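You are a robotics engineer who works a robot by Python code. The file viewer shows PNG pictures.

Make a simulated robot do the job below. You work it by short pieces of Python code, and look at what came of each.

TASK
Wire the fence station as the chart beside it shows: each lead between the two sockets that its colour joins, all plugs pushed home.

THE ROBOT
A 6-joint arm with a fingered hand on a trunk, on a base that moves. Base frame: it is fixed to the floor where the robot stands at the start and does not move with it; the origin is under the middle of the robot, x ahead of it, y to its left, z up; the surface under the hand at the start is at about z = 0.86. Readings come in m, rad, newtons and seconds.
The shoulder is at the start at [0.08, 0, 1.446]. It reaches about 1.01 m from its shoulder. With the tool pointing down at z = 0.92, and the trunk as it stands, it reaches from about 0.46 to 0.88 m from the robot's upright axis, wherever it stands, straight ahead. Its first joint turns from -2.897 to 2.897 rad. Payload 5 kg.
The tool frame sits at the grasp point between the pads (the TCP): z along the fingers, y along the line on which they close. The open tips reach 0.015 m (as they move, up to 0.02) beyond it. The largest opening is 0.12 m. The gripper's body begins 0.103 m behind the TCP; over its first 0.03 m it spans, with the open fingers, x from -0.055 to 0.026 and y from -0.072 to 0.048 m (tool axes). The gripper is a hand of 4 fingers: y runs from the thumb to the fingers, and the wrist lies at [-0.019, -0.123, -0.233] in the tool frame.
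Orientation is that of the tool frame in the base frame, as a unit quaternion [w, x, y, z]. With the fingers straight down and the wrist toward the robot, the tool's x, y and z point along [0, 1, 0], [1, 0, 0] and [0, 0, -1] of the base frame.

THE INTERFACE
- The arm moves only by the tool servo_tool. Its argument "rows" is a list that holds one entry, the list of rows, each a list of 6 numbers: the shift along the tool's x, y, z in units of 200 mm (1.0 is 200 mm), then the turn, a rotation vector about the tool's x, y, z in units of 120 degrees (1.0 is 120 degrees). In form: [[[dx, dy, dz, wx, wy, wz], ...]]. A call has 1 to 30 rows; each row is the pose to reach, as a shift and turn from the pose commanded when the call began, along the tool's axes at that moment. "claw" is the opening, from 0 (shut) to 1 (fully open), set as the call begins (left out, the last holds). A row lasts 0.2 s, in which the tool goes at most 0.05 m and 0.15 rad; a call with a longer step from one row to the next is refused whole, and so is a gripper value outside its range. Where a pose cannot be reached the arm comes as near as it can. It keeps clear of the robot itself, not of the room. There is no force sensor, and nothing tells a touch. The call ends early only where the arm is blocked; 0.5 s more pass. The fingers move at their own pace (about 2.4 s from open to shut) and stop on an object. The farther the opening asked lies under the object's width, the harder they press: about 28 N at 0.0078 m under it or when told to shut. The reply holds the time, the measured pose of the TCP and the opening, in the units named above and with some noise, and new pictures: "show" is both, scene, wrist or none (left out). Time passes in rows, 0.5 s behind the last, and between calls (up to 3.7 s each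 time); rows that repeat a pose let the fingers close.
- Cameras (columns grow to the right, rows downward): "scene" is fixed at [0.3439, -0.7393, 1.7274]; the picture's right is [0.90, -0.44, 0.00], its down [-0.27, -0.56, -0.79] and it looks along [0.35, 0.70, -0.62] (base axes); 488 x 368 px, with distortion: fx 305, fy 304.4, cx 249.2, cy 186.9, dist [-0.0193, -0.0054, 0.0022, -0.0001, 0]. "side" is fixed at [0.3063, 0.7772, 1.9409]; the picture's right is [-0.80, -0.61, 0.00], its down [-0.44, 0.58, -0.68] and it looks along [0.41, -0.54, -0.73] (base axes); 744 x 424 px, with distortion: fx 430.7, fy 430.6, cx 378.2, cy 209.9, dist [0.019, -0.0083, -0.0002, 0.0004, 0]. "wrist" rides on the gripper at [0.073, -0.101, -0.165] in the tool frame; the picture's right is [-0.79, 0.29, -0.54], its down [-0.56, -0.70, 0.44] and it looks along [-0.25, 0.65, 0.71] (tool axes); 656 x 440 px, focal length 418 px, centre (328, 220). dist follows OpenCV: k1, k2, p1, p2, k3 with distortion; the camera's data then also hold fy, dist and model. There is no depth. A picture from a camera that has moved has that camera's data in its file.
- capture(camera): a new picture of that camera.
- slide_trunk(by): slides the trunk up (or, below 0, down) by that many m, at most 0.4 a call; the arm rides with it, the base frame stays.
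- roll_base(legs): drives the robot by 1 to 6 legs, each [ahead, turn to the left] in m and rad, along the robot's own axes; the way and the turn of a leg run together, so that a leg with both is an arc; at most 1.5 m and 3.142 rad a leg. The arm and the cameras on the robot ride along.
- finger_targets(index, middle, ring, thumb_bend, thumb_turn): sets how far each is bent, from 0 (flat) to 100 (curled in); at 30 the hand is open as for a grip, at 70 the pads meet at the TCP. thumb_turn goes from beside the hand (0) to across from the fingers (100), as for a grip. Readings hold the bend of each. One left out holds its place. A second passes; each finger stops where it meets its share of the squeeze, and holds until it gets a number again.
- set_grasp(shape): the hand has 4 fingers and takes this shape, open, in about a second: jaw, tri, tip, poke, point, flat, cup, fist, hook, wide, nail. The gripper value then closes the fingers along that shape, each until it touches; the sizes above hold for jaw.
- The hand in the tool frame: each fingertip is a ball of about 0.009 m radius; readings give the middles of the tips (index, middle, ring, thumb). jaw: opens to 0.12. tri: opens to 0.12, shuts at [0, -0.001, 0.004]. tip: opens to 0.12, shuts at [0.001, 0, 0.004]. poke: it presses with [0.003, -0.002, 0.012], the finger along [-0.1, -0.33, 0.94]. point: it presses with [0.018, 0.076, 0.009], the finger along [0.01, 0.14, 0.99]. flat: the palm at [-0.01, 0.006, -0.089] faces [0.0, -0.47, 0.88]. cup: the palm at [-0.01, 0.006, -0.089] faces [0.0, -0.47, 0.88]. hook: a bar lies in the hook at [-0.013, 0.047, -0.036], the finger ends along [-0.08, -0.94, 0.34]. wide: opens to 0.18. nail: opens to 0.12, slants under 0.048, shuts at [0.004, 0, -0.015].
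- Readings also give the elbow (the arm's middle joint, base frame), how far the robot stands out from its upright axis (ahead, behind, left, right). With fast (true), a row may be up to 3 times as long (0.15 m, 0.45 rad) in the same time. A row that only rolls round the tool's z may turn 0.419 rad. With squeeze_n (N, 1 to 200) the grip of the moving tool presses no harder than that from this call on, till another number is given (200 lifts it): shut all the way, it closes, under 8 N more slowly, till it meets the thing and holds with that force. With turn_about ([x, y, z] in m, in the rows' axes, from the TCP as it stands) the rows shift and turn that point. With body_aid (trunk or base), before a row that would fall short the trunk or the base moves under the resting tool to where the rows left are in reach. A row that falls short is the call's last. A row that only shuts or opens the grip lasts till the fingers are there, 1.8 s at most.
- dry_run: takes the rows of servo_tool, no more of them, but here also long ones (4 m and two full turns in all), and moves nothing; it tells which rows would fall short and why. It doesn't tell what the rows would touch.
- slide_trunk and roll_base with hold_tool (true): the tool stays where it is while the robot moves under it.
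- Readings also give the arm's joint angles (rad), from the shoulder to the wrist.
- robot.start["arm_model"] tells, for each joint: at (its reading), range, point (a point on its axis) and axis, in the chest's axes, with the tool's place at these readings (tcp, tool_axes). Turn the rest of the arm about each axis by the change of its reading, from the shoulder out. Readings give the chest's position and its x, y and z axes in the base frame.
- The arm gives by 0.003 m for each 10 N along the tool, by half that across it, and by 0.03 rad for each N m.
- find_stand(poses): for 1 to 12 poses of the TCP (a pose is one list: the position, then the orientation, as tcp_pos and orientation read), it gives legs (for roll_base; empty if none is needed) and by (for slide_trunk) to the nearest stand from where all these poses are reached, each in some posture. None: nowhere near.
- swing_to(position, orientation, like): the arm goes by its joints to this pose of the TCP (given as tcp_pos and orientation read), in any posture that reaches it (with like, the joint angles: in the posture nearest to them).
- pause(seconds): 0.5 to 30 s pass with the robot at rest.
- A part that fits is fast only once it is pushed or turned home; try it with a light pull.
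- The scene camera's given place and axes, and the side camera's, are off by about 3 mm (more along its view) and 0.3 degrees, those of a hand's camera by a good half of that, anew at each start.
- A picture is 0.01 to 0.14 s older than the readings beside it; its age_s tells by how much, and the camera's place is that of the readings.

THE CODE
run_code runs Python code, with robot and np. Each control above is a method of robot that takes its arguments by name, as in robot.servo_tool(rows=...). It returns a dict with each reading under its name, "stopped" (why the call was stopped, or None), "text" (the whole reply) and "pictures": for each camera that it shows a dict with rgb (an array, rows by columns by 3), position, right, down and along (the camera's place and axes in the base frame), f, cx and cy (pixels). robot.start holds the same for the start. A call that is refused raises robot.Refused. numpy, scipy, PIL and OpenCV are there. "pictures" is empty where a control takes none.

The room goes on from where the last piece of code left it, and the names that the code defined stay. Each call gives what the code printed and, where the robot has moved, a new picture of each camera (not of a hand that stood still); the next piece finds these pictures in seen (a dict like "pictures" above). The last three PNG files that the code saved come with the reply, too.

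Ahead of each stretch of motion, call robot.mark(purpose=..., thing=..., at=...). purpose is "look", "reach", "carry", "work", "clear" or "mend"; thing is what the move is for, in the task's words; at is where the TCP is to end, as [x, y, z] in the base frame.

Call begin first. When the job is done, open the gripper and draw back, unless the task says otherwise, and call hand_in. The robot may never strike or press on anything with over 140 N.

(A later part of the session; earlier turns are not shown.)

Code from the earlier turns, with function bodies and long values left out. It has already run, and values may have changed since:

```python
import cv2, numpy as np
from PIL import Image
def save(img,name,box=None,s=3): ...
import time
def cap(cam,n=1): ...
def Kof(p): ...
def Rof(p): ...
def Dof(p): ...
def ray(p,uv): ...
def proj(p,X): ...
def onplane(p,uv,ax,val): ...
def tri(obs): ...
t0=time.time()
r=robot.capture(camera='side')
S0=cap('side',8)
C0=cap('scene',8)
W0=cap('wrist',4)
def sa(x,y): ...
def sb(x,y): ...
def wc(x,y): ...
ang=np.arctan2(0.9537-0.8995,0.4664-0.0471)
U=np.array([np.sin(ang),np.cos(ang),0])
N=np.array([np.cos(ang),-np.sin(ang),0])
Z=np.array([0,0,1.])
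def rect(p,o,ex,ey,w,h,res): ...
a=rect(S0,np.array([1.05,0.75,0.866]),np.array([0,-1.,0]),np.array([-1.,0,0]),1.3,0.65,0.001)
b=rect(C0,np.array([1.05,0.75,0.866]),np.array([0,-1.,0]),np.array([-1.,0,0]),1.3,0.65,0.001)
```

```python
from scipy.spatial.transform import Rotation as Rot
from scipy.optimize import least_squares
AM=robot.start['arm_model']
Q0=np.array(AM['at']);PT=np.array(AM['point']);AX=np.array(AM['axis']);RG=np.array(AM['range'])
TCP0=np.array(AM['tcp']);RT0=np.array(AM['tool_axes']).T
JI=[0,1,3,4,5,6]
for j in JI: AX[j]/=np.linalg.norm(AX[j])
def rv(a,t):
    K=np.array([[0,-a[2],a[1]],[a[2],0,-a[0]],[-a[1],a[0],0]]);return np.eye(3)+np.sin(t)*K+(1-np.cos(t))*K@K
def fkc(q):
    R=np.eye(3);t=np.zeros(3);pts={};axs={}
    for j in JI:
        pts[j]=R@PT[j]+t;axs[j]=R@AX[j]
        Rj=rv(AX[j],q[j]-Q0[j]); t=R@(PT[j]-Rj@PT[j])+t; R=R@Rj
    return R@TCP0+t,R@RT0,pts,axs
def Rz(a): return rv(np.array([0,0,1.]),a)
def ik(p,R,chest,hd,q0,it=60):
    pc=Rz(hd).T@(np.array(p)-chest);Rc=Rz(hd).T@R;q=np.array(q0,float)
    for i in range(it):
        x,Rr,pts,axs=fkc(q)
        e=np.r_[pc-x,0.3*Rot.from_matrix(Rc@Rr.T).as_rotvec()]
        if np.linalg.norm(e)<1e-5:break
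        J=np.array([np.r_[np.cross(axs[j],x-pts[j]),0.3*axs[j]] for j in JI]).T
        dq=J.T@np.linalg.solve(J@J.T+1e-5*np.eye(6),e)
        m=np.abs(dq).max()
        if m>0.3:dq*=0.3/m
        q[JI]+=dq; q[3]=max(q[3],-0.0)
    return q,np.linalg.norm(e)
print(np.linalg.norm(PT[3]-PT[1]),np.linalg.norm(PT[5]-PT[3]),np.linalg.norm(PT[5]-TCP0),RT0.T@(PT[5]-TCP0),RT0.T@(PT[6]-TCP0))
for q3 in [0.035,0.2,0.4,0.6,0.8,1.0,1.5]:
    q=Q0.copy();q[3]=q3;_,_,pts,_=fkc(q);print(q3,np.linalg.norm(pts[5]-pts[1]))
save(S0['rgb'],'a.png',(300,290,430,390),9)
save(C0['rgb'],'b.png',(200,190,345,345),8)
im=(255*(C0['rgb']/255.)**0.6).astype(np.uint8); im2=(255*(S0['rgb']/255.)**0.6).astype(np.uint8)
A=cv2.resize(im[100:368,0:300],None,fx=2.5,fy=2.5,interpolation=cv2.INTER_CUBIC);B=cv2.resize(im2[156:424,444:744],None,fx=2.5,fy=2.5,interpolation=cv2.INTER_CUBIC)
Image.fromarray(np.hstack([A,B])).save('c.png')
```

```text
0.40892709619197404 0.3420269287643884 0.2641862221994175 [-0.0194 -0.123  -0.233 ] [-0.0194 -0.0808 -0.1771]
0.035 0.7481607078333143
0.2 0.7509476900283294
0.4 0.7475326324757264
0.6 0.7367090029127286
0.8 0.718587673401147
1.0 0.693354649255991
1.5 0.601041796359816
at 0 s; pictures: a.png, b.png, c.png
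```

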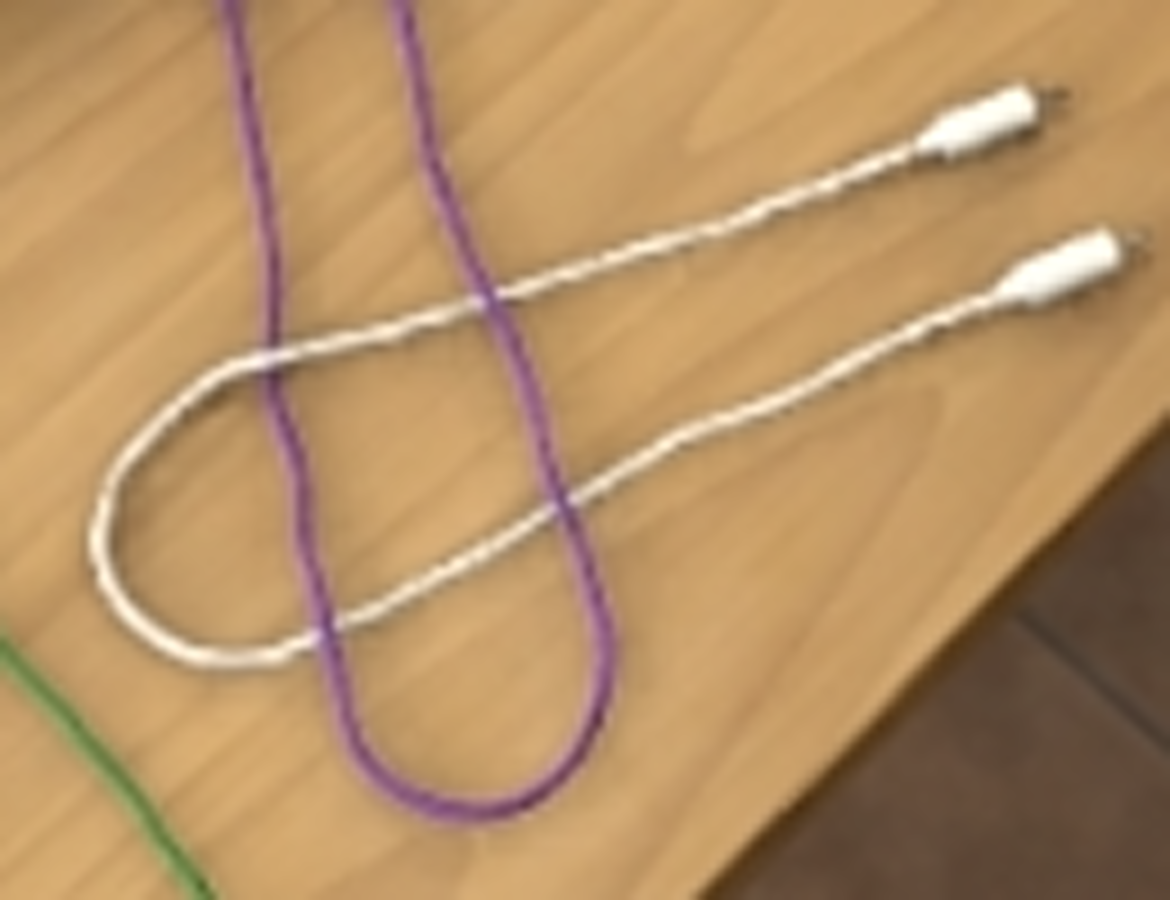

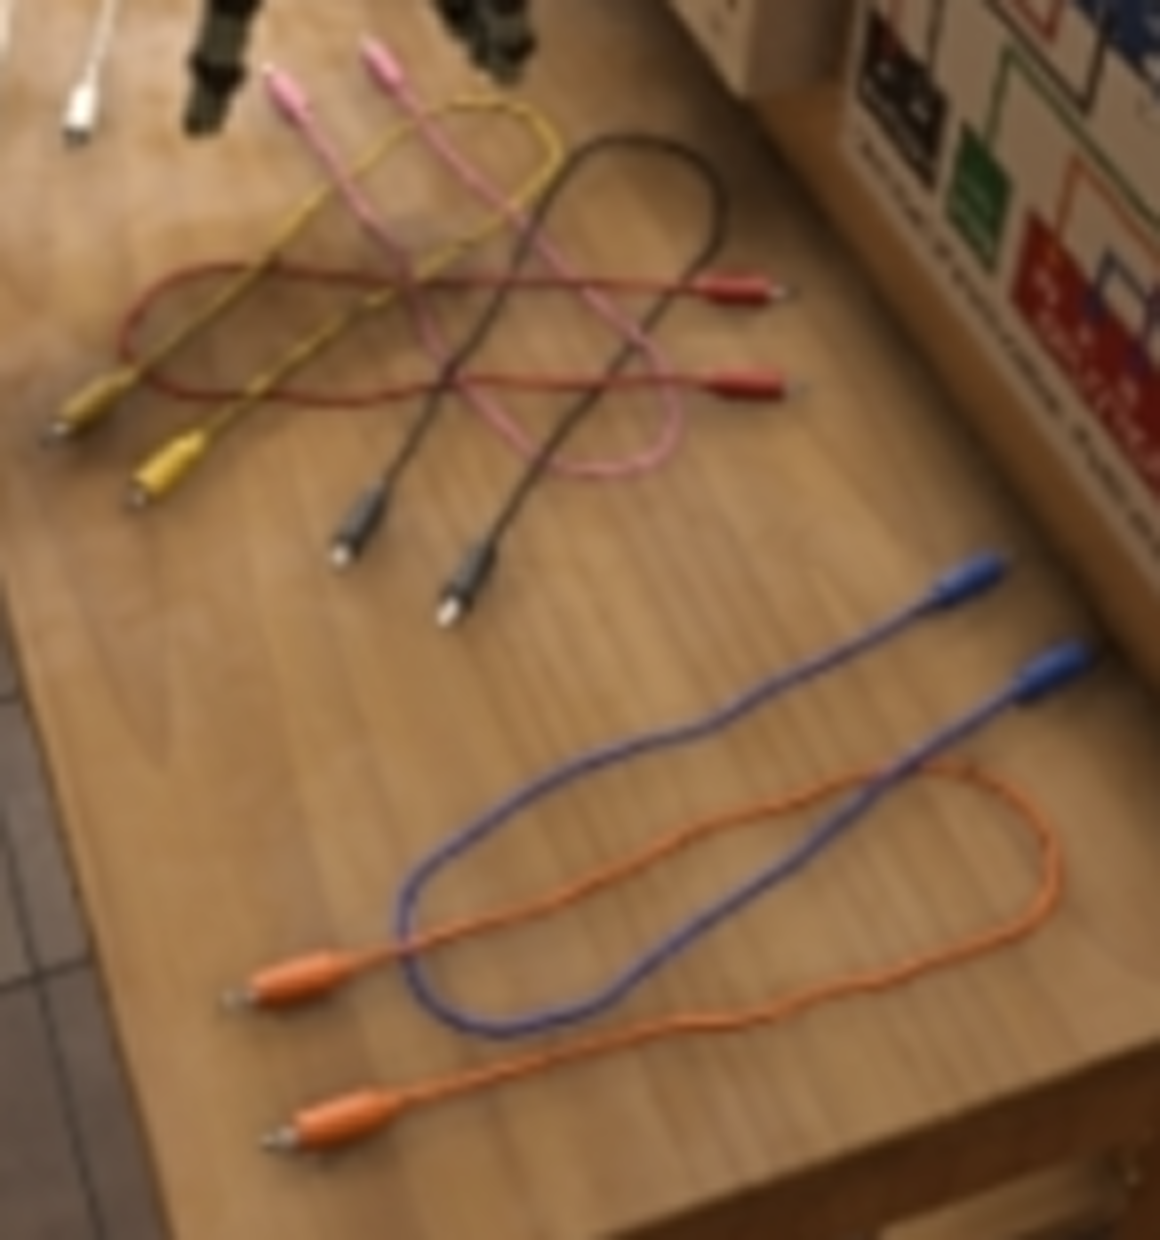

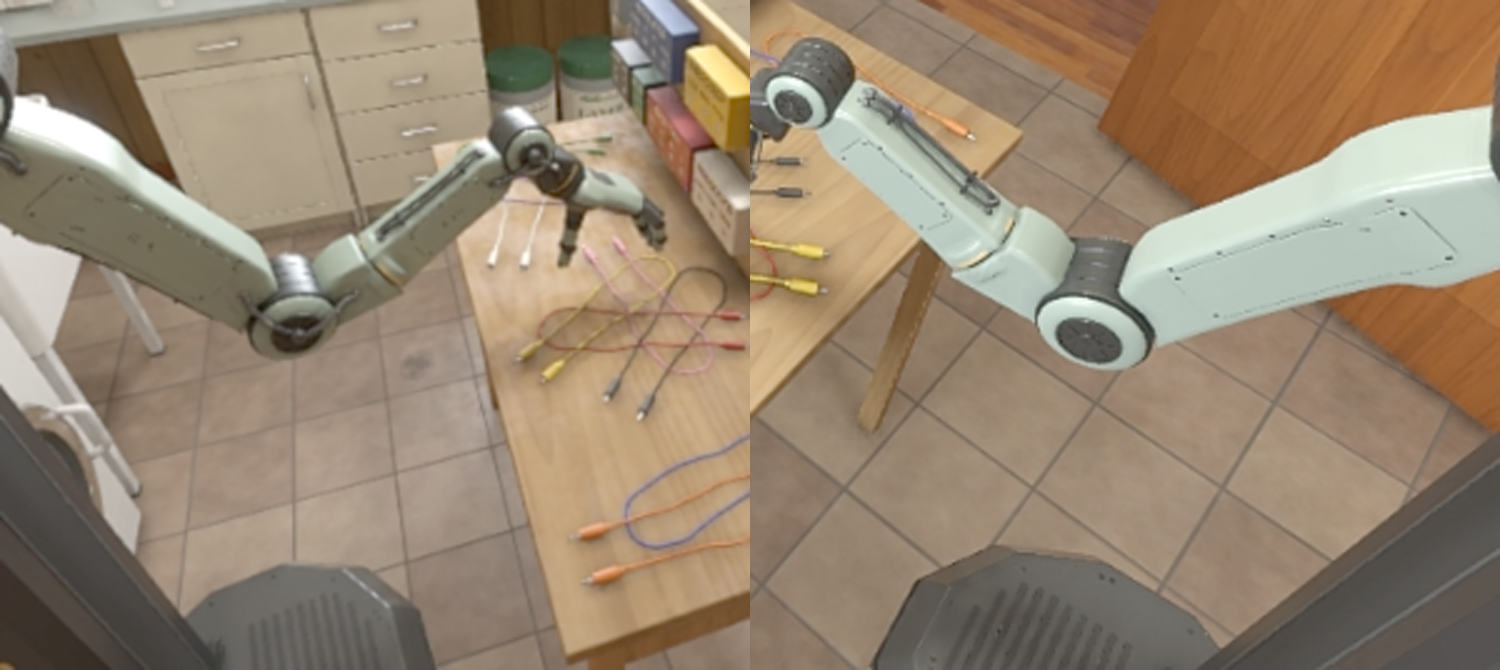

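```python
def B(n,u,z): return N*n+U*u+Z*z
def toB(X): X=np.asarray(X); return np.array([X@N,X@U,X[2]])
SOCK={'SOLAR':(.674,1.1295),'SUN':(.554,1.1295),'R+':(.506,1.1295),'R-':(.458,1.1295),'LOAD':(.410,1.1295),'12V':(.288,1.1295),'EARTH':(.240,1.1295),'FENCE':(.192,1.1295),
'B+':(.674,.969),'B-':(.626,.969),'ROD':(.544,.969),'IN':(.459,.969),'A':(.411,.969),'B':(.363,.969),'C':(.315,.969),'MARES':(.234,.969),'PONY':(.186,.969),'HERD':(.138,.969)}
PL={'green1':(.913,.504,-14),'green2':(.878,.465,-29),'purple1':(.868,.305,-38),'purple2':(.835,.261,-41),'white1':(.626,.213,242),'white2':(.577,.239,242),'pink1':(.787,.169,90),'pink2':(.730,.172,90),'yellow1':(.555,.017,203),'yellow2':(.577,-.035,203),'black1':(.643,-.103,213),'black2':(.673,-.149,213),'red1':(.870,-.054,-28),'red2':(.840,-.109,-28),'blue1':(.864,-.247,3),'blue2':(.870,-.301,3),'orange1':(.527,-.288,175),'orange2':(.519,-.344,175)}
def RA(hd,a=30,roll=0):
    d=np.array([np.cos(np.radians(hd)),np.sin(np.radians(hd)),0]);a=np.radians(a)
    x=d*np.cos(a)+Z*np.sin(a);z=d*np.sin(a)-Z*np.cos(a);R=np.c_[x,np.cross(z,x),z]
    return rv(d,np.radians(roll))@R
HB=-np.degrees(ang)
WT=RT0.T@(PT[5]-TCP0)
def ikg(p,R,chest,hd):
    # analytic-ish seed, wrist branch with q5<0
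    w=Rz(hd).T@(p+R@WT-chest)-PT[1]
    d=np.linalg.norm(w)
    if d>0.7505: return None
    q=Q0.copy();q[0]=-np.arctan2(w[1],w[0])
    l1,l2=0.40893,0.34203
    e=np.arccos(np.clip((d*d-l1*l1-l2*l2)/(2*l1*l2),-1,1));q[3]=e+0.2093
    al=np.arctan2(np.hypot(w[0],w[1]),-w[2])-np.arctan2(l2*np.sin(e),l1+l2*np.cos(e))
    q[1]=al-(np.arctan2(np.hypot(*(PT[3]-PT[1])[:2]),-(PT[3]-PT[1])[2])-Q0[1])
    q[4]=q[5]=q[6]=0
    _,Rr,pts,axs=fkc(q);Rc=Rz(hd).T@R
    a7=Rc@(RT0.T@AX[6]);f=axs[4];b=axs[5]
    q[5]=-np.arccos(np.clip(f@a7,-1,1))
    bb=-np.cross(f,a7);bb/=np.linalg.norm(bb)
    q[4]=np.arctan2(np.cross(b,bb)@f,b@bb)
    _,Rr,pts,axs=fkc(q)
    q[6]=Rot.from_matrix(Rc@Rr.T).as_rotvec()@axs[6]
    return q
q=ikg(np.array(robot.start['tcp_pos']),RT0,np.array(robot.start['chest position']),0);print(q,Q0)
def marg(q):
    if q is None: return -1
    return min(min(q[j]-RG[j,0],RG[j,1]-q[j]) for j in [0,1,4,5,6])
poses={k:(np.array([v[0],v[1],0.872]),RA(v[2])) for k,v in PL.items()}
poses.update({k:(B(0.868,*v),RA(HB)) for k,v in SOCK.items()})
def best(p,R,bx,by,hd,zs=(1.55,1.5,1.45,1.4,1.35,1.3,1.25)):
    out=[]
    for z in zs:
        q=ikg(p,R,np.array([bx,by,z]),hd)
        if q is not None and marg(q)>0.08 and q[3]>0.45: out.append(z)
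    return out
for (sn,su) in [(0.25,0.2),(0.3,0.2),(0.3,0.25),(0.35,0.2),(0.25,0.3),(0.25,0.1),(0.25,0.4),(0.2,0.0)]:
    s=B(sn,su,0);hd=0;b=s-np.array([0.08,0,0])
    print('shoulder',sn,su,b[:2])
    print('  ',{k:(lambda o:(min(o),max(o)) if o else None)(best(p,R,b[0],b[1],hd)) for k,(p,R) in poses.items()})
```

```text
[-0.0865  0.3935  0.      1.663  -0.0526 -1.413   0.0774] [-0.0894  0.3951  0.      1.6647 -0.0543 -1.4163  0.0798]
shoulder 0.25 0.2 [0.1936 0.1663]
   {'green1': None, 'green2': None, 'purple1': (1.4, 1.4), 'purple2': (1.45, 1.45), 'white1': None, 'white2': None, 'pink1': (1.25, 1.55), 'pink2': (1.25, 1.55), 'yellow1': None, 'yellow2': None, 'black1': None, 'black2': None, 'red1': (1.25, 1.55), 'red2': (1.25, 1.55), 'blue1': (1.25, 1.55), 'blue2': (1.25, 1.5), 'orange1': None, 'orange2': None, 'SOLAR': None, 'SUN': (1.5, 1.55), 'R+': (1.5, 1.55), 'R-': (1.5, 1.55), 'LOAD': (1.5, 1.55), '12V': (1.5, 1.55), 'EARTH': (1.45, 1.55), 'FENCE': (1.45, 1.55), 'B+': None, 'B-': (1.25, 1.3), 'ROD': (1.35, 1.45), 'IN': (1.35, 1.55), 'A': (1.35, 1.55), 'B': (1.35, 1.55), 'C': (1.35, 1.55), 'MARES': (1.3, 1.55), 'PONY': (1.3, 1.55), 'HERD': (1.25, 1.55)}
shoulder 0.3 0.2 [0.2432 0.1599]
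   {'green1': (1.3, 1.3), 'green2': None, 'purple1': (1.45, 1.45), 'purple2': None, 'white1': None, 'white2': None, 'pink1': (1.25, 1.55), 'pink2': (1.25, 1.55), 'yellow1': None, 'yellow2': None, 'black1': None, 'black2': None, 'red1': (1.25, 1.55), 'red2': (1.25, 1.55), 'blue1': (1.25, 1.55), 'blue2': (1.25, 1.55), 'orange1': None, 'orange2': None, 'SOLAR': None, 'SUN': (1.55, 1.55), 'R+': None, 'R-': None, 'LOAD': (1.55, 1.55), '12V': (1.55, 1.55), 'EARTH': (1.5, 1.55), 'FENCE': (1.5, 1.55), 'B+': (1.25, 1.25), 'B-': (1.35, 1.4), 'ROD': (1.4, 1.5), 'IN': (1.4, 1.55), 'A': (1.4, 1.55), 'B': (1.4, 1.55), 'C': (1.4, 1.55), 'MARES': (1.35, 1.55), 'PONY': (1.3, 1.55), 'HERD': (1.3, 1.55)}
shoulder 0.3 0.25 [0.2496 0.2095]
   {'green1': (1.35, 1.4), 'green2': (1.4, 1.4), 'purple1': (1.5, 1.5), 'purple2': (1.5, 1.5), 'white1': None, 'white2': None, 'pink1': (1.25, 1.55), 'pink2': (1.25, 1.55), 'yellow1': None, 'yellow2': None, 'black1': None, 'black2': None, 'red1': (1.25, 1.55), 'red2': (1.25, 1.55), 'blue1': (1.25, 1.55), 'blue2': (1.25, 1.55), 'orange1': None, 'orange2': None, 'SOLAR': (1.5, 1.55), 'SUN': None, 'R+': None, 'R-': (1.55, 1.55), 'LOAD': (1.55, 1.55), '12V': (1.5, 1.55), 'EARTH': (1.5, 1.55), 'FENCE': (1.45, 1.55), 'B+': (1.35, 1.4), 'B-': (1.4, 1.5), 'ROD': (1.4, 1.55), 'IN': (1.4, 1.55), 'A': (1.4, 1.55), 'B': (1.4, 1.55), 'C': (1.35, 1.55), 'MARES': (1.3, 1.55), 'PONY': (1.3, 1.55), 'HERD': (1.3, 1.55)}
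shoulder 0.35 0.2 [0.2928 0.1535]
   {'green1': (1.35, 1.35), 'green2': None, 'purple1': None, 'purple2': None, 'white1': None, 'white2': None, 'pink1': (1.25, 1.55), 'pink2': (1.25, 1.55), 'yellow1': None, 'yellow2': None, 'black1': None, 'black2': None, 'red1': (1.3, 1.55), 'red2': (1.25, 1.55), 'blue1': (1.25, 1.55), 'blue2': (1.25, 1.55), 'orange1': None, 'orange2': None, 'SOLAR': None, 'SUN': None, 'R+': None, 'R-': None, 'LOAD': None, '12V': (1.55, 1.55), 'EARTH': (1.55, 1.55), 'FENCE': (1.5, 1.55), 'B+': (1.35, 1.35), 'B-': (1.45, 1.45), 'ROD': (1.45, 1.55), 'IN': (1.45, 1.55), 'A': (1.45, 1.55), 'B': (1.45, 1.55), 'C': (1.4, 1.55), 'MARES': (1.4, 1.55), 'PONY': (1.35, 1.55), 'HERD': (1.35, 1.55)}
shoulder 0.25 0.3 [0.2064 0.2655]
   {'green1': (1.3, 1.4), 'green2': (1.4, 1.4), 'purple1': (1.45, 1.5), 'purple2': (1.45, 1.5), 'white1': None, 'white2': None, 'pink1': (1.25, 1.55), 'pink2': (1.25, 1.55), 'yellow1': None, 'yellow2': None, 'black1': None, 'black2': None, 'red1': (1.25, 1.55), 'red2': (1.25, 1.55), 'blue1': (1.25, 1.5), 'blue2': (1.25, 1.45), 'orange1': None, 'orange2': None, 'SOLAR': (1.5, 1.55), 'SUN': (1.5, 1.55), 'R+': (1.5, 1.55), 'R-': (1.5, 1.55), 'LOAD': (1.5, 1.55), '12V': (1.45, 1.55), 'EARTH': (1.45, 1.55), 'FENCE': (1.4, 1.55), 'B+': (1.3, 1.4), 'B-': (1.35, 1.5), 'ROD': (1.35, 1.55), 'IN': (1.35, 1.55), 'A': (1.35, 1.55), 'B': (1.3, 1.55), 'C': (1.3, 1.55), 'MARES': (1.25, 1.55), 'PONY': (1.25, 1.55), 'HERD': (1.25, 1.55)}
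shoulder 0.25 0.1 [0.1808 0.0671]
   {'green1': None, 'green2': None, 'purple1': None, 'purple2': None, 'white1': None, 'white2': None, 'pink1': (1.25, 1.55), 'pink2': (1.25, 1.55), 'yellow1': None, 'yellow2': None, 'black1': None, 'black2': None, 'red1': (1.3, 1.55), 'red2': (1.25, 1.55), 'blue1': (1.25, 1.55), 'blue2': (1.25, 1.55), 'orange1': None, 'orange2': None, 'SOLAR': None, 'SUN': None, 'R+': (1.45, 1.5), 'R-': (1.5, 1.55), 'LOAD': (1.5, 1.55), '12V': (1.5, 1.55), 'EARTH': (1.5, 1.55), 'FENCE': (1.5, 1.55), 'B+': None, 'B-': None, 'ROD': None, 'IN': (1.35, 1.45), 'A': (1.35, 1.5), 'B': (1.35, 1.55), 'C': (1.35, 1.55), 'MARES': (1.35, 1.55), 'PONY': (1.3, 1.55), 'HERD': (1.3, 1.55)}
shoulder 0.25 0.4 [0.2192 0.3647]
   {'green1': (1.35, 1.5), 'green2': (1.4, 1.5), 'purple1': (1.4, 1.55), 'purple2': (1.4, 1.55), 'white1': None, 'white2': None, 'pink1': (1.25, 1.55), 'pink2': (1.3, 1.55), 'yellow1': None, 'yellow2': None, 'black1': None, 'black2': None, 'red1': (1.25, 1.5), 'red2': (1.25, 1.5), 'blue1': (1.25, 1.4), 'blue2': (1.25, 1.3), 'orange1': None, 'orange2': None, 'SOLAR': (1.5, 1.55), 'SUN': (1.5, 1.55), 'R+': (1.5, 1.55), 'R-': (1.45, 1.55), 'LOAD': (1.45, 1.55), '12V': (1.4, 1.55), 'EARTH': (1.4, 1.55), 'FENCE': (1.35, 1.55), 'B+': (1.35, 1.55), 'B-': (1.35, 1.55), 'ROD': (1.35, 1.55), 'IN': (1.3, 1.55), 'A': (1.3, 1.55), 'B': (1.3, 1.55), 'C': (1.25, 1.55), 'MARES': (1.25, 1.55), 'PONY': (1.25, 1.55), 'HERD': (1.25, 1.55)}
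shoulder 0.2 0.0 [ 0.1183 -0.0256]
   {'green1': None, 'green2': None, 'purple1': None, 'purple2': None, 'white1': None, 'white2': None, 'pink1': (1.25, 1.55), 'pink2': (1.25, 1.55), 'yellow1': None, 'yellow2': (1.55, 1.55), 'black1': None, 'black2': None, 'red1': (1.3, 1.45), 'red2': (1.3, 1.5), 'blue1': (1.25, 1.55), 'blue2': (1.25, 1.55), 'orange1': None, 'orange2': None, 'SOLAR': None, 'SUN': None, 'R+': None, 'R-': None, 'LOAD': None, '12V': (1.45, 1.55), 'EARTH': (1.45, 1.55), 'FENCE': (1.45, 1.55), 'B+': None, 'B-': None, 'ROD': None, 'IN': None, 'A': None, 'B': (1.25, 1.3), 'C': (1.25, 1.4), 'MARES': (1.3, 1.5), 'PONY': (1.3, 1.55), 'HERD': (1.3, 1.55)}
at 0 s; pictures: none, as the robot has not moved
```

```python
def amap(k,a,z=1.555,hd=None,roll=0,pos=None):
    v=PL[k] if pos is None else pos
    p=np.array([v[0],v[1],0.872]);R=RA(v[2] if hd is None else hd,a,roll)
    print(k,'a',a,'z',z,'wrist',toB(p+R@WT))
    us=np.arange(0.6,-0.51,-0.1)
    print('      '+' '.join('%9.1f'%u for u in us))
    for sn in [0.4,0.35,0.3,0.25,0.2,0.15,0.1]:
        row=[]
        for su in us:
            q=ikg(p,R,B(sn,su,z)-np.array([0.08,0,0]),0)
            row.append('    -    ' if q is None else '%4.0f/%4.0f'%(np.degrees(q[5]),np.degrees(q[6])))
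        print('%.2f  '%sn+' '.join(row))
for k in ['white1','yellow1','black1','orange1']:
    amap(k,30); amap(k,12)
```

```text
-122/-127 -115/-117     -         -         -         -         -         -    
0.25  -104/-171 -114/-164 -119/-154 -120/-141 -116/-130     -         -         -         -         -         -         -    
0.20      -         -     -110/-151 -109/-141     -         -         -         -         -         -         -         -    
0.15      -         -         -         -         -         -         -         -         -         -         -         -    
0.10      -         -         -         -         -         -         -         -         -         -         -         -    
white1 a 12 z 1.555 wrist [0.7324 0.3112 1.0959]
            0.6       0.5       0.4       0.3       0.2       0.1       0.0      -0.1      -0.2      -0.3      -0.4      -0.5
0.40  -117/ 159 -122/ 170 -126/-173 -126/-152 -123/-132 -117/-117 -110/-108 -101/-104     -         -         -         -    
0.35  -116/ 164 -122/ 174 -126/-170 -126/-152 -123/-135 -117/-121 -110/-113  -98/-110     -         -         -         -    
0.30  -114/ 169 -121/ 178 -124/-168 -124/-152 -122/-137 -116/-126 -108/-118     -         -         -         -         -    
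0.25  -109/ 173 -117/-178 -121/-167 -122/-153 -119/-140 -113/-130 -102/-124     -         -         -         -         -    
0.20      -     -110/-175 -116/-165 -117/-154 -114/-142 -106/-134     -         -         -         -         -         -    
0.15      -         -     -104/-164 -107/-154  -99/-146     -         -         -         -         -         -         -    
0.10      -         -         -         -         -         -         -         -         -         -         -         -    
yellow1 a 30 z 1.555 wrist [0.7254 0.0493 1.0641]
            0.6       0.5       0.4       0.3       0.2       0.1       0.0      -0.1      -0.2      -0.3      -0.4      -0.5
0.40      -     -107/-163 -120/-160 -126/-150 -129/-135 -127/-115 -120/ -95 -111/ -81 -102/ -71  -93/ -67  -80/ -71     -    
0.35      -         -     -118/-155 -125/-145 -128/-131 -126/-114 -120/ -97 -112/ -84 -103/ -76  -93/ -72     -         -    
0.30      -         -     -112/-149 -122/-141 -125/-128 -124/-113 -119/ -99 -112/ -87 -103/ -80  -90/ -80     -         -    
0.25      -         -         -     -116/-138 -121/-127 -121/-113 -116/-101 -109/ -91  -99/ -86     -         -         -    
0.20      -         -         -         -     -113/-126 -115/-115 -111/-104 -104/ -97     -         -         -         -    
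0.15      -         -         -         -         -         -         -         -         -         -         -         -    
0.10      -         -         -         -         -         -         -         -         -         -         -         -    
yellow1 a 12 z 1.555 wrist [0.6686 0.016  1.0959]
            0.6       0.5       0.4       0.3       0.2       0.1       0.0      -0.1      -0.2      -0.3      -0.4      -0.5
0.40      -     -112/-178 -122/-173 -126/-163 -126/-148 -121/-129 -112/-108 -102/ -90  -93/ -77  -85/ -70  -77/ -67  -63/ -72
0.35      -     -107/-173 -120/-168 -125/-158 -125/-143 -121/-126 -113/-108 -104/ -92  -95/ -81  -87/ -74  -78/ -72     -    
0.30      -         -     -117/-163 -123/-153 -124/-139 -120/-124 -114/-108 -105/ -95  -97/ -85  -88/ -79  -77/ -78     -    
0.25      -         -     -111/-159 -119/-149 -121/-137 -118/-123 -113/-109 -105/ -97  -97/ -89  -87/ -84  -71/ -88     -    
0.20      -         -         -     -114/-147 -117/-135 -115/-123 -111/-111 -104/-100  -95/ -93  -84/ -90     -         -    
0.15      -         -         -     -101/-146 -111/-135 -111/-123 -107/-113 -100/-104  -91/ -99     -         -         -    
0.10      -         -         -         -         -     -103/-126 -100/-117  -93/-110     -         -         -         -    
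black1 a 30 z 1.555 wrist [ 0.8321 -0.0271  1.0641]
            0.6       0.5       0.4       0.3       0.2       0.1       0.0      -0.1      -0.2      -0.3      -0.4      -0.5
0.40      -         -         -     -112/-157 -122/-150 -126/-137 -125/-121 -121/-106 -115/ -95 -106/ -88     -         -    
0.35      -         -         -         -     -116/-146 -122/-135 -122/-121 -118/-109 -112/ -99 -100/ -95     -         -    
0.30      -         -         -         -         -     -114/-134 -116/-122 -112/-112 -103/-105     -         -         -    
0.25      -         -         -         -         -         -         -         -         -         -         -         -    
0.20      -         -         -         -         -         -         -         -         -         -         -         -    
0.15      -         -         -         -         -         -         -         -         -         -         -         -    
0.10      -         -         -         -         -         -         -         -         -         -         -         -    
black1 a 12 z 1.555 wrist [ 0.7819 -0.0698  1.0959]
            0.6       0.5       0.4       0.3       0.2       0.1       0.0      -0.1      -0.2      -0.3      -0.4      -0.5
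0.40      -         -         -     -117/-171 -123/-162 -125/-148 -123/-132 -117/-116 -110/-103 -101/ -93  -92/ -88  -79/ -89
0.35      -         -         -     -111/-167 -120/-158 -122/-146 -121/-131 -116/-117 -109/-106 -101/ -97  -91/ -93     -    
0.30      -         -         -         -     -114/-155 -118/-144 -117/-131 -113/-119 -107/-109  -98/-102  -85/-101     -    
0.25      -         -         -         -         -     -111/-143 -112/-132 -109/-121 -103/-113  -92/-108     -         -    
0.20      -         -         -         -         -         -     -101/-135 -100/-126     -         -         -         -    
0.15      -         -         -         -         -         -         -         -         -         -         -         -    
0.10      -         -         -         -         -         -         -         -         -         -         -         -    
orange1 a 30 z 1.555 wrist [ 0.6978 -0.3355  1.0641]
            0.6       0.5       0.4       0.3       0.2       0.1       0.0      -0.1      -0.2      -0.3      -0.4      -0.5
0.40      -         -         -         -         -     -118/-138 -125/-129 -126/-117 -122/-101 -113/ -84 -101/ -68  -90/ -56
0.35      -         -         -         -         -     -111/-134 -122/-125 -124/-112 -121/ -98 -113/ -83 -103/ -70  -92/ -59
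0.30      -         -         -         -         -         -     -118/-121 -121/-109 -118/ -96 -112/ -83 -103/ -71  -93/ -62
0.25      -         -         -         -         -         -     -108/-120 -116/-108 -115/ -95 -109/ -84 -102/ -74  -92/ -66
0.20      -         -         -         -         -         -         -     -108/-109 -110/ -97 -106/ -86  -99/ -77  -90/ -71
0.15      -         -         -         -         -         -         -         -      -98/-101  -99/ -90  -93/ -83     -    
0.10      -         -         -         -         -         -         -         -         -         -         -         -    
orange1 a 12 z 1.555 wrist [ 0.632  -0.3382  1.0959]
            0.6       0.5       0.4       0.3       0.2       0.1       0.0      -0.1      -0.2      -0.3      -0.4      -0.5
0.40      -         -         -         -     -105/-155 -120/-149 -124/-140 -122/-129 -115/-114 -103/ -95  -89/ -75  -77/ -59
0.35      -         -         -         -         -     -117/-144 -121/-135 -120/-123 -114/-109 -104/ -92  -92/ -76  -81/ -62
0.30      -         -         -         -         -     -112/-140 -118/-130 -117/-118 -112/-105 -103/ -91  -93/ -77  -83/ -65
0.25      -         -         -         -         -     -104/-138 -114/-127 -114/-116 -110/-103 -103/ -91  -93/ -79  -84/ -68
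0.20      -         -         -         -         -         -     -108/-126 -110/-114 -107/-102 -101/ -91  -93/ -81  -84/ -72
0.15      -         -         -         -         -         -      -97/-127 -105/-114 -103/-103  -98/ -92  -91/ -83  -83/ -76
0.10      -         -         -         -         -         -         -      -95/-117  -98/-105  -94/ -95  -87/ -87  -79/ -81
at 0 s; pictures: none, as the robot has not moved
```

```python
for i in range(3):
    r=robot.capture(camera='wrist');p=r['pictures']['wrist'];print(p['position'],p['along'],p['right'],r['text'][:200],r['taken'])
print('leg right foot',toB(onplane(S0,(491,327),2,0)))
print('table front right',toB(onplane(S0,(552,208),2,0.86)),toB(onplane(C0,(226,362),2,0.86)))
print('table front left',toB(onplane(C0,(173,158),2,0.86)),'left leg',toB(onplane(C0,(198,262),2,0)))
print('rack',toB(onplane(C0,(62,240),2,0)),toB(onplane(C0,(54,297),2,0)),toB(onplane(C0,(54,320),2,0)))
print('door',toB(onplane(S0,(585,208),2,0)),toB(onplane(S0,(743,333),2,0)))
print('box',toB(onplane(S0,(240,423),2,0.1)),toB(onplane(S0,(258,408),2,0.1)))
for z in (0.2,0.25,0.3):
    print(z,[onplane(C0,uv,2,z)[:2].round(3) for uv in [(110,325),(146,327),(166,342),(172,367),(85,338)]],[onplane(S0,uv,2,z)[:2].round(3) for uv in [(543,375),(580,378),(512,388),(494,420),(610,397)]])
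save(W0['rgb'],'a.png',(40,150,200,290),8)
save(W0['rgb'],'b.png',(0,0,140,110),8)
save(W0['rgb'],'c.png',(300,30,420,140),8)
```

```text
[0.6118 0.1387 1.1431] [ 0.6522 -0.2516 -0.7151] [ 0.2884 -0.79    0.5411] taken 
[0.6118 0.1387 1.1431] [ 0.6522 -0.2516 -0.7151] [ 0.2884 -0.79    0.5411] taken 
[0.6118 0.1387 1.1431] [ 0.6522 -0.2516 -0.7151] [ 0.2884 -0.79    0.5411] taken 
leg right foot [ 0.532  -0.3106  0.    ]
table front right [ 0.4948 -0.3358  0.86  ] [ 0.4894 -0.3412  0.86  ]
table front left [0.4933 0.714  0.86  ] left leg [0.5327 0.6993 0.    ]
rack [-0.4015  1.2314  0.    ] [-0.3869  0.7213  0.    ] [-0.3644  0.5532  0.    ]
door [ 0.5821 -1.3895  0.    ] [-0.3466 -1.1391  0.    ]
box [0.9885 0.7997 0.1   ] [0.9852 0.7167 0.1   ]
0.2 [array([0.047, 0.284]), array([0.213, 0.192]), array([0.286, 0.072]), array([ 0.282, -0.054]), array([-0.075,  0.268])] [array([ 0.204, -0.193]), array([ 0.081, -0.272]), array([ 0.281, -0.069]), array([0.283, 0.083]), array([-0.038, -0.269])]
0.25 [array([0.057, 0.251]), array([0.217, 0.162]), array([0.288, 0.045]), array([ 0.284, -0.077]), array([-0.061,  0.235])] [array([ 0.207, -0.165]), array([ 0.088, -0.242]), array([ 0.282, -0.044]), array([0.284, 0.103]), array([-0.028, -0.239])]
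0.3 [array([0.067, 0.217]), array([0.221, 0.131]), array([0.29 , 0.019]), array([ 0.286, -0.099]), array([-0.047,  0.202])] [array([ 0.21 , -0.137]), array([ 0.094, -0.212]), array([ 0.282, -0.02 ]), array([0.285, 0.123]), array([-0.018, -0.209])]
at 0 s; pictures: a.png, b.png, c.png
```

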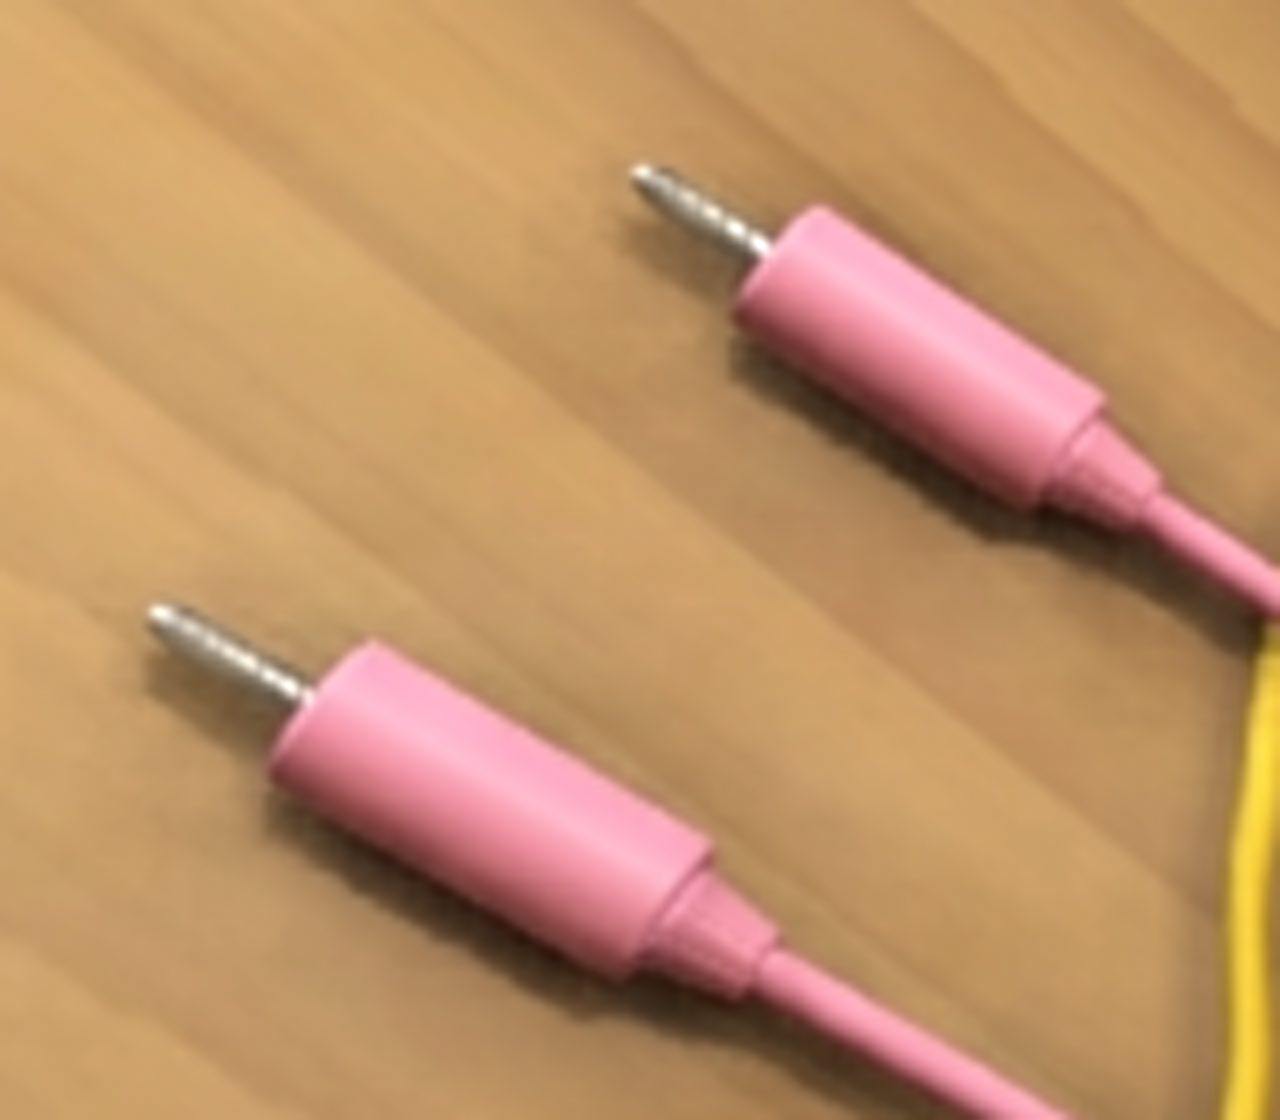

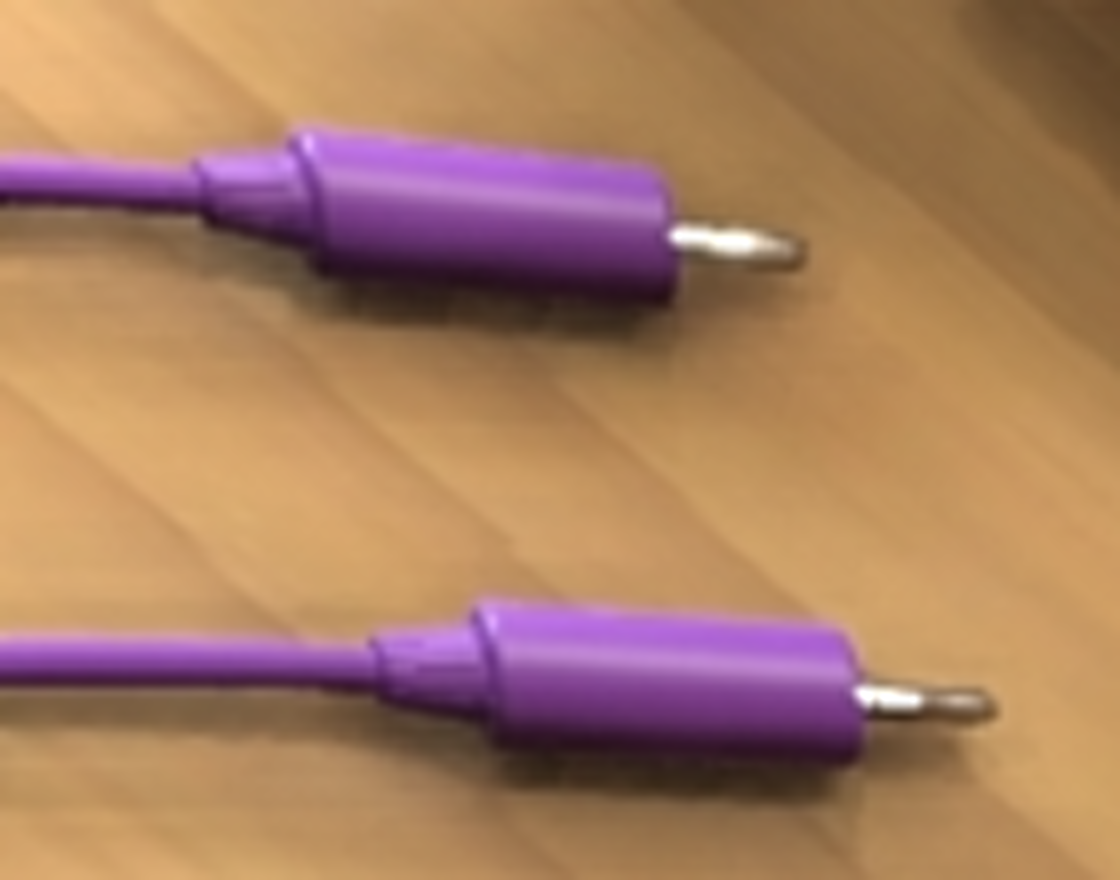

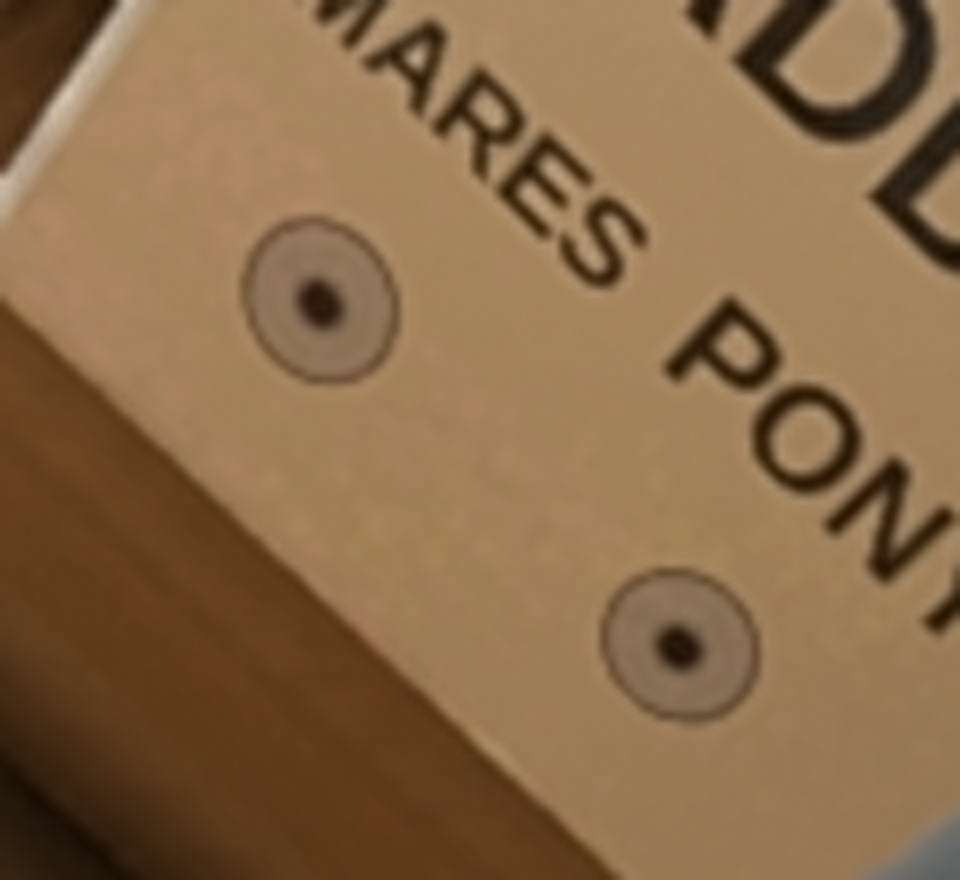

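```python
from scipy.ndimage import map_coordinates
DIM=dict(r=0.007,Lb=0.032,Lp=0.016,rp=0.002)
def dvec(hd,pit=0): 
    h,p=np.radians(hd),np.radians(pit);return np.array([np.cos(h)*np.cos(p),np.sin(h)*np.cos(p),np.sin(p)])
def contour(C,S,d,D,ns=14):
    v=(C-S)-((C-S)@d)*d;L=np.linalg.norm(v);v=v/L;e=np.cross(d,v)
    r=D['r'];Lb=D['Lb'];P=[];T=[];K=[]
    th=np.arccos(r/L)
    for sg in(1,-1):
        o=r*(np.cos(th)*v+sg*np.sin(th)*e)
        for s in np.linspace(-Lb+0.002,-0.002,ns): P.append(S+s*d+o);T.append(o/r);K.append('side')
    behind=(C-S)@d<0
    for sg in(1,-1):
        for t in np.radians([28,38,48,58]):
            w=(1 if behind else -1)*np.cos(t)*v+sg*np.sin(t)*e
            P.append(S+(r-0.0003)*w);T.append(d);K.append('front')
    for sg in(1,-1):
        for s in np.linspace(0.004,D['Lp']-0.003,6): P.append(S+s*d+sg*D['rp']*e);T.append(sg*e);K.append('pin')
    w=np.cross(e,(C-S)/np.linalg.norm(C-S));w*=np.sign(w@d)
    for t in(-0.4,0,0.4): 
        n_=np.cos(t)*w+np.sin(t)*e;P.append(S+(D['Lp']-0.0015)*d+0.0015*n_);T.append(n_);K.append('tip')
    rb=(C-S+Lb*d)@d<0
    for sg in(1,-1):
        for t in np.radians([58,68]):
            w=(-1 if rb else 1)*np.cos(t)*v+sg*np.sin(t)*e
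            P.append(S-Lb*d+(r-0.0003)*w);T.append(-d);K.append('rear')
    return np.array(P),np.array(T),np.array(K)
def edges(p,P,T,rng):
    im=p['rgb'].astype(np.float32)
    uv=proj(p,P);n_=proj(p,P+T*0.0005)-uv;n_/=np.linalg.norm(n_,axis=1)[:,None]
    tg=np.c_[-n_[:,1],n_[:,0]]
    ss=np.arange(-rng-1,rng+1.01,0.25)
    prof=0
    for o in(-0.7,0,0.7):
        xy=uv[:,None,:]+ss[None,:,None]*n_[:,None,:]+o*tg[:,None,:]
        prof=prof+np.stack([map_coordinates(im[...,c],[xy[...,1],xy[...,0]],order=1,mode='nearest') for c in range(3)],-1)/3
    g=np.linalg.norm(prof[:,6:]-prof[:,:-6],axis=2);s2=ss[3:-3]
    gw=g*np.exp(-0.5*(s2/(rng*1.2))**2)
    i=gw.argmax(1);off=[];st=[]
    for k in range(len(P)):
        lo,hi=max(i[k]-4,0),min(i[k]+5,len(s2));w=np.maximum(g[k,lo:hi]-0.6*g[k,i[k]],0)
        off.append((w*s2[lo:hi]).sum()/(w.sum()+1e-9));st.append(g[k,i[k]])
    return uv+np.array(off)[:,None]*n_,n_,np.array(st)
def fitplug(p,fun,x0,prior=None,rngs=(4,3,2,1.5),mask=None,wk=None):
    wk=wk or dict(side=1,front=1,pin=0.5,tip=0.7,rear=0.4)
    x=np.array(x0,float)
    for rng in rngs:
        S,d,D=fun(x);P,T,K=contour(p['position'],S,d,D)
        E,n_,st=edges(p,P,T,rng)
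        w=np.array([wk[k] for k in K])*np.clip(st/25,0,1)
        if mask is not None: w=w*mask(P,K,S,d)
        def res(x):
            S,d,D=fun(x);P,_,_=contour(p['position'],S,d,D)
            r=((proj(p,P)-E)*n_).sum(1)*w/0.3
            r=np.sign(r)*np.sqrt(2*np.log1p(r*r/2))
            return np.r_[r,prior(x)] if prior else r
        o=least_squares(res,x,diff_step=None,x_scale=1.0);x=o.x
    return x,E,w,np.sqrt(np.mean(o.fun**2))
def overlay(p,S,d,D=None,E=None,w=None,half=70,s=6,extra=None,c=None):
    D=D or DIM
    c=proj(p,S-0.008*d)[0] if c is None else c
    x0,y0=int(c[0]-half),int(c[1]-half)
    im=cv2.warpAffine(p['rgb'],np.array([[s,0,-s*x0],[0,s,-s*y0]],float),(2*half*s,2*half*s),flags=cv2.INTER_CUBIC)
    f=lambda uv:(int(round((uv[0]-x0)*s)),int(round((uv[1]-y0)*s)))
    P,T,K=contour(p['position'],S,d,D)
    for uv in proj(p,P): cv2.circle(im,f(uv),2,(0,255,255),-1)
    if E is not None:
        for uv,ww in zip(E,w):
            if ww>0.1: cv2.circle(im,f(uv),1,(255,0,0),-1)
    if extra is not None:
        for uv in proj(p,extra): cv2.drawMarker(im,f(uv),(0,255,0),cv2.MARKER_CROSS,9,1)
    return im
ZT=0.8665
ims=[]
for k,uv,hd in [('pink2',(40+322/8,150+705/8),90),('pink1',(40+778/8,150+260/8),90),('purple1',(660/8,235/8),-38),('purple2',(845/8,695/8),-41)]:
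    S0_=onplane(W0,uv,2,ZT)
    fun=lambda x:(S0_+np.array([x[0],x[1],0])*1e-3,dvec(x[2]),dict(r=x[3]*1e-3,Lb=x[4]*1e-3,Lp=x[5]*1e-3,rp=x[6]*1e-3))
    x,E,w,e=fitplug(W0,fun,[0,0,hd,7,32,16,2],rngs=(5,4,3,2,1.5))
    print(k,fun(x)[0],x[2:],e);ims.append(overlay(W0,*fun(x),E,w,half=50))
Image.fromarray(np.vstack([np.hstack(ims[:2]),np.hstack(ims[2:])])).save('a.png')
HR=np.pi/2-ang
def okq(q,m=4): return q is not None and marg(q)>np.radians(m) and q[3]>0.42
for n_ in (0.24,0.27,0.30):
    print('rail',n_)
    for k,(p,R) in poses.items():
        us=[u for u in np.arange(0.0,0.521,0.02) if okq(ikg(p,R,B(n_,u-0.08,1.555),HR))]
        print('  ',k,np.round(us,2)[[0,-1]] if us else None,len(us),end=';')
    print()
```

```text
pink2 [0.7297 0.1895 0.8665] [90.3587  6.4447 29.6487 13.7194  0.    ] 0.6671933228688357
pink1 [0.7852 0.1867 0.8665] [86.4665  8.2499 29.415  12.9306 -0.1113] 1.0858149447502001
purple1 [0.8767 0.2938 0.8665] [-37.0096   8.2239  30.6491  14.0672  -0.    ] 0.9961530103734806
purple2 [0.8415 0.2492 0.8665] [-41.9149   8.2411  28.1924  11.8637  -0.6433] 0.9289645836490655
rail 0.24
   green1 [0.48 0.52] 3;   green2 [0.48 0.52] 3;   purple1 [0.4  0.52] 7;   purple2 [0.34 0.52] 10;   white1 [0.16 0.52] 2;   white2 [0.08 0.08] 1;   pink1 [0.  0.5] 26;   pink2 [0.   0.52] 27;   yellow1 None 0;   yellow2 [0.22 0.22] 1;   black1 None 0;   black2 None 0;   red1 [0.1  0.34] 13;   red2 [0.   0.36] 19;   blue1 [0.   0.22] 12;   blue2 [0.   0.14] 8;   orange1 None 0;   orange2 None 0;   SOLAR [0.3  0.52] 12;   SUN [0.18 0.52] 18;   R+ [0.14 0.52] 20;   R- [0.08 0.52] 23;   LOAD [0.04 0.52] 25;   12V [0.   0.52] 27;   EARTH [0.   0.52] 27;   FENCE [0.   0.52] 27;   B+ [0.4  0.52] 7;   B- [0.36 0.52] 9;   ROD [0.28 0.52] 13;   IN [0.2  0.52] 17;   A [0.14 0.52]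 20;   B [0.1  0.52] 22;   C [0.06 0.52] 24;   MARES [0.   0.52] 27;   PONY [0.   0.52] 27;   HERD [0.   0.52] 27;
rail 0.27
   green1 [0.44 0.52] 5;   green2 [0.44 0.52] 5;   purple1 [0.34 0.52] 10;   purple2 [0.3  0.52] 12;   white1 [0.1 0.1] 1;   white2 [0.04 0.06] 2;   pink1 [0.   0.52] 27;   pink2 [0.   0.52] 27;   yellow1 None 0;   yellow2 [0.28 0.28] 1;   black1 None 0;   black2 None 0;   red1 [0.02 0.42] 21;   red2 [0.   0.42] 22;   blue1 [0.   0.26] 14;   blue2 [0.  0.2] 11;   orange1 [0.02 0.02] 1;   orange2 None 0;   SOLAR [0.28 0.52] 13;   SUN [0.16 0.52] 19;   R+ [0.1  0.52] 22;   R- [0.06 0.52] 24;   LOAD [0.   0.52] 27;   12V [0.   0.52] 27;   EARTH [0.   0.52] 27;   FENCE [0.   0.52] 27;   B+ [0.38 0.52] 8;   B- [0.32 0.52] 11;   ROD [0.24 0.52] 15;   IN [0.16 0.52] 19;   A [0.12 0.52] 21;   B [0.06 0.52] 24;   C [0.02 0.52] 26;   MARES [0.   0.52] 27;   PONY [0.   0.52] 27;   HERD [0.   0.52] 27;
rail 0.3
   green1 [0.4  0.52] 7;   green2 [0.4  0.52] 7;   purple1 [0.32 0.52] 11;   purple2 [0.28 0.52] 13;   white1 [0.06 0.06] 1;   white2 [0.02 0.02] 1;   pink1 [0.   0.52] 27;   pink2 [0.   0.52] 27;   yellow1 None 0;   yellow2 [0.32 0.32] 1;   black1 [0.14 0.14] 1;   black2 None 0;   red1 [0.   0.48] 25;   red2 [0.   0.46] 24;   blue1 [0.  0.3] 16;   blue2 [0.   0.24] 13;   orange1 [0.06 0.06] 1;   orange2 [0. 0.] 1;   SOLAR [0.24 0.52] 15;   SUN [0.12 0.52] 21;   R+ [0.08 0.52] 23;   R- [0.04 0.52] 25;   LOAD [0.   0.52] 27;   12V [0.   0.52] 27;   EARTH [0.   0.52] 27;   FENCE [0.   0.52] 27;   B+ [0.34 0.52] 10;   B- [0.3  0.52] 12;   ROD [0.22 0.52] 16;   IN [0.12 0.52] 21;   A [0.08 0.52] 23;   B [0.04 0.52] 25;   C [0.   0.52] 27;   MARES [0.   0.52] 27;   PONY [0.   0.52] 27;   HERD [0.   0.52] 27;
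at 0 s; pictures: a.png
```

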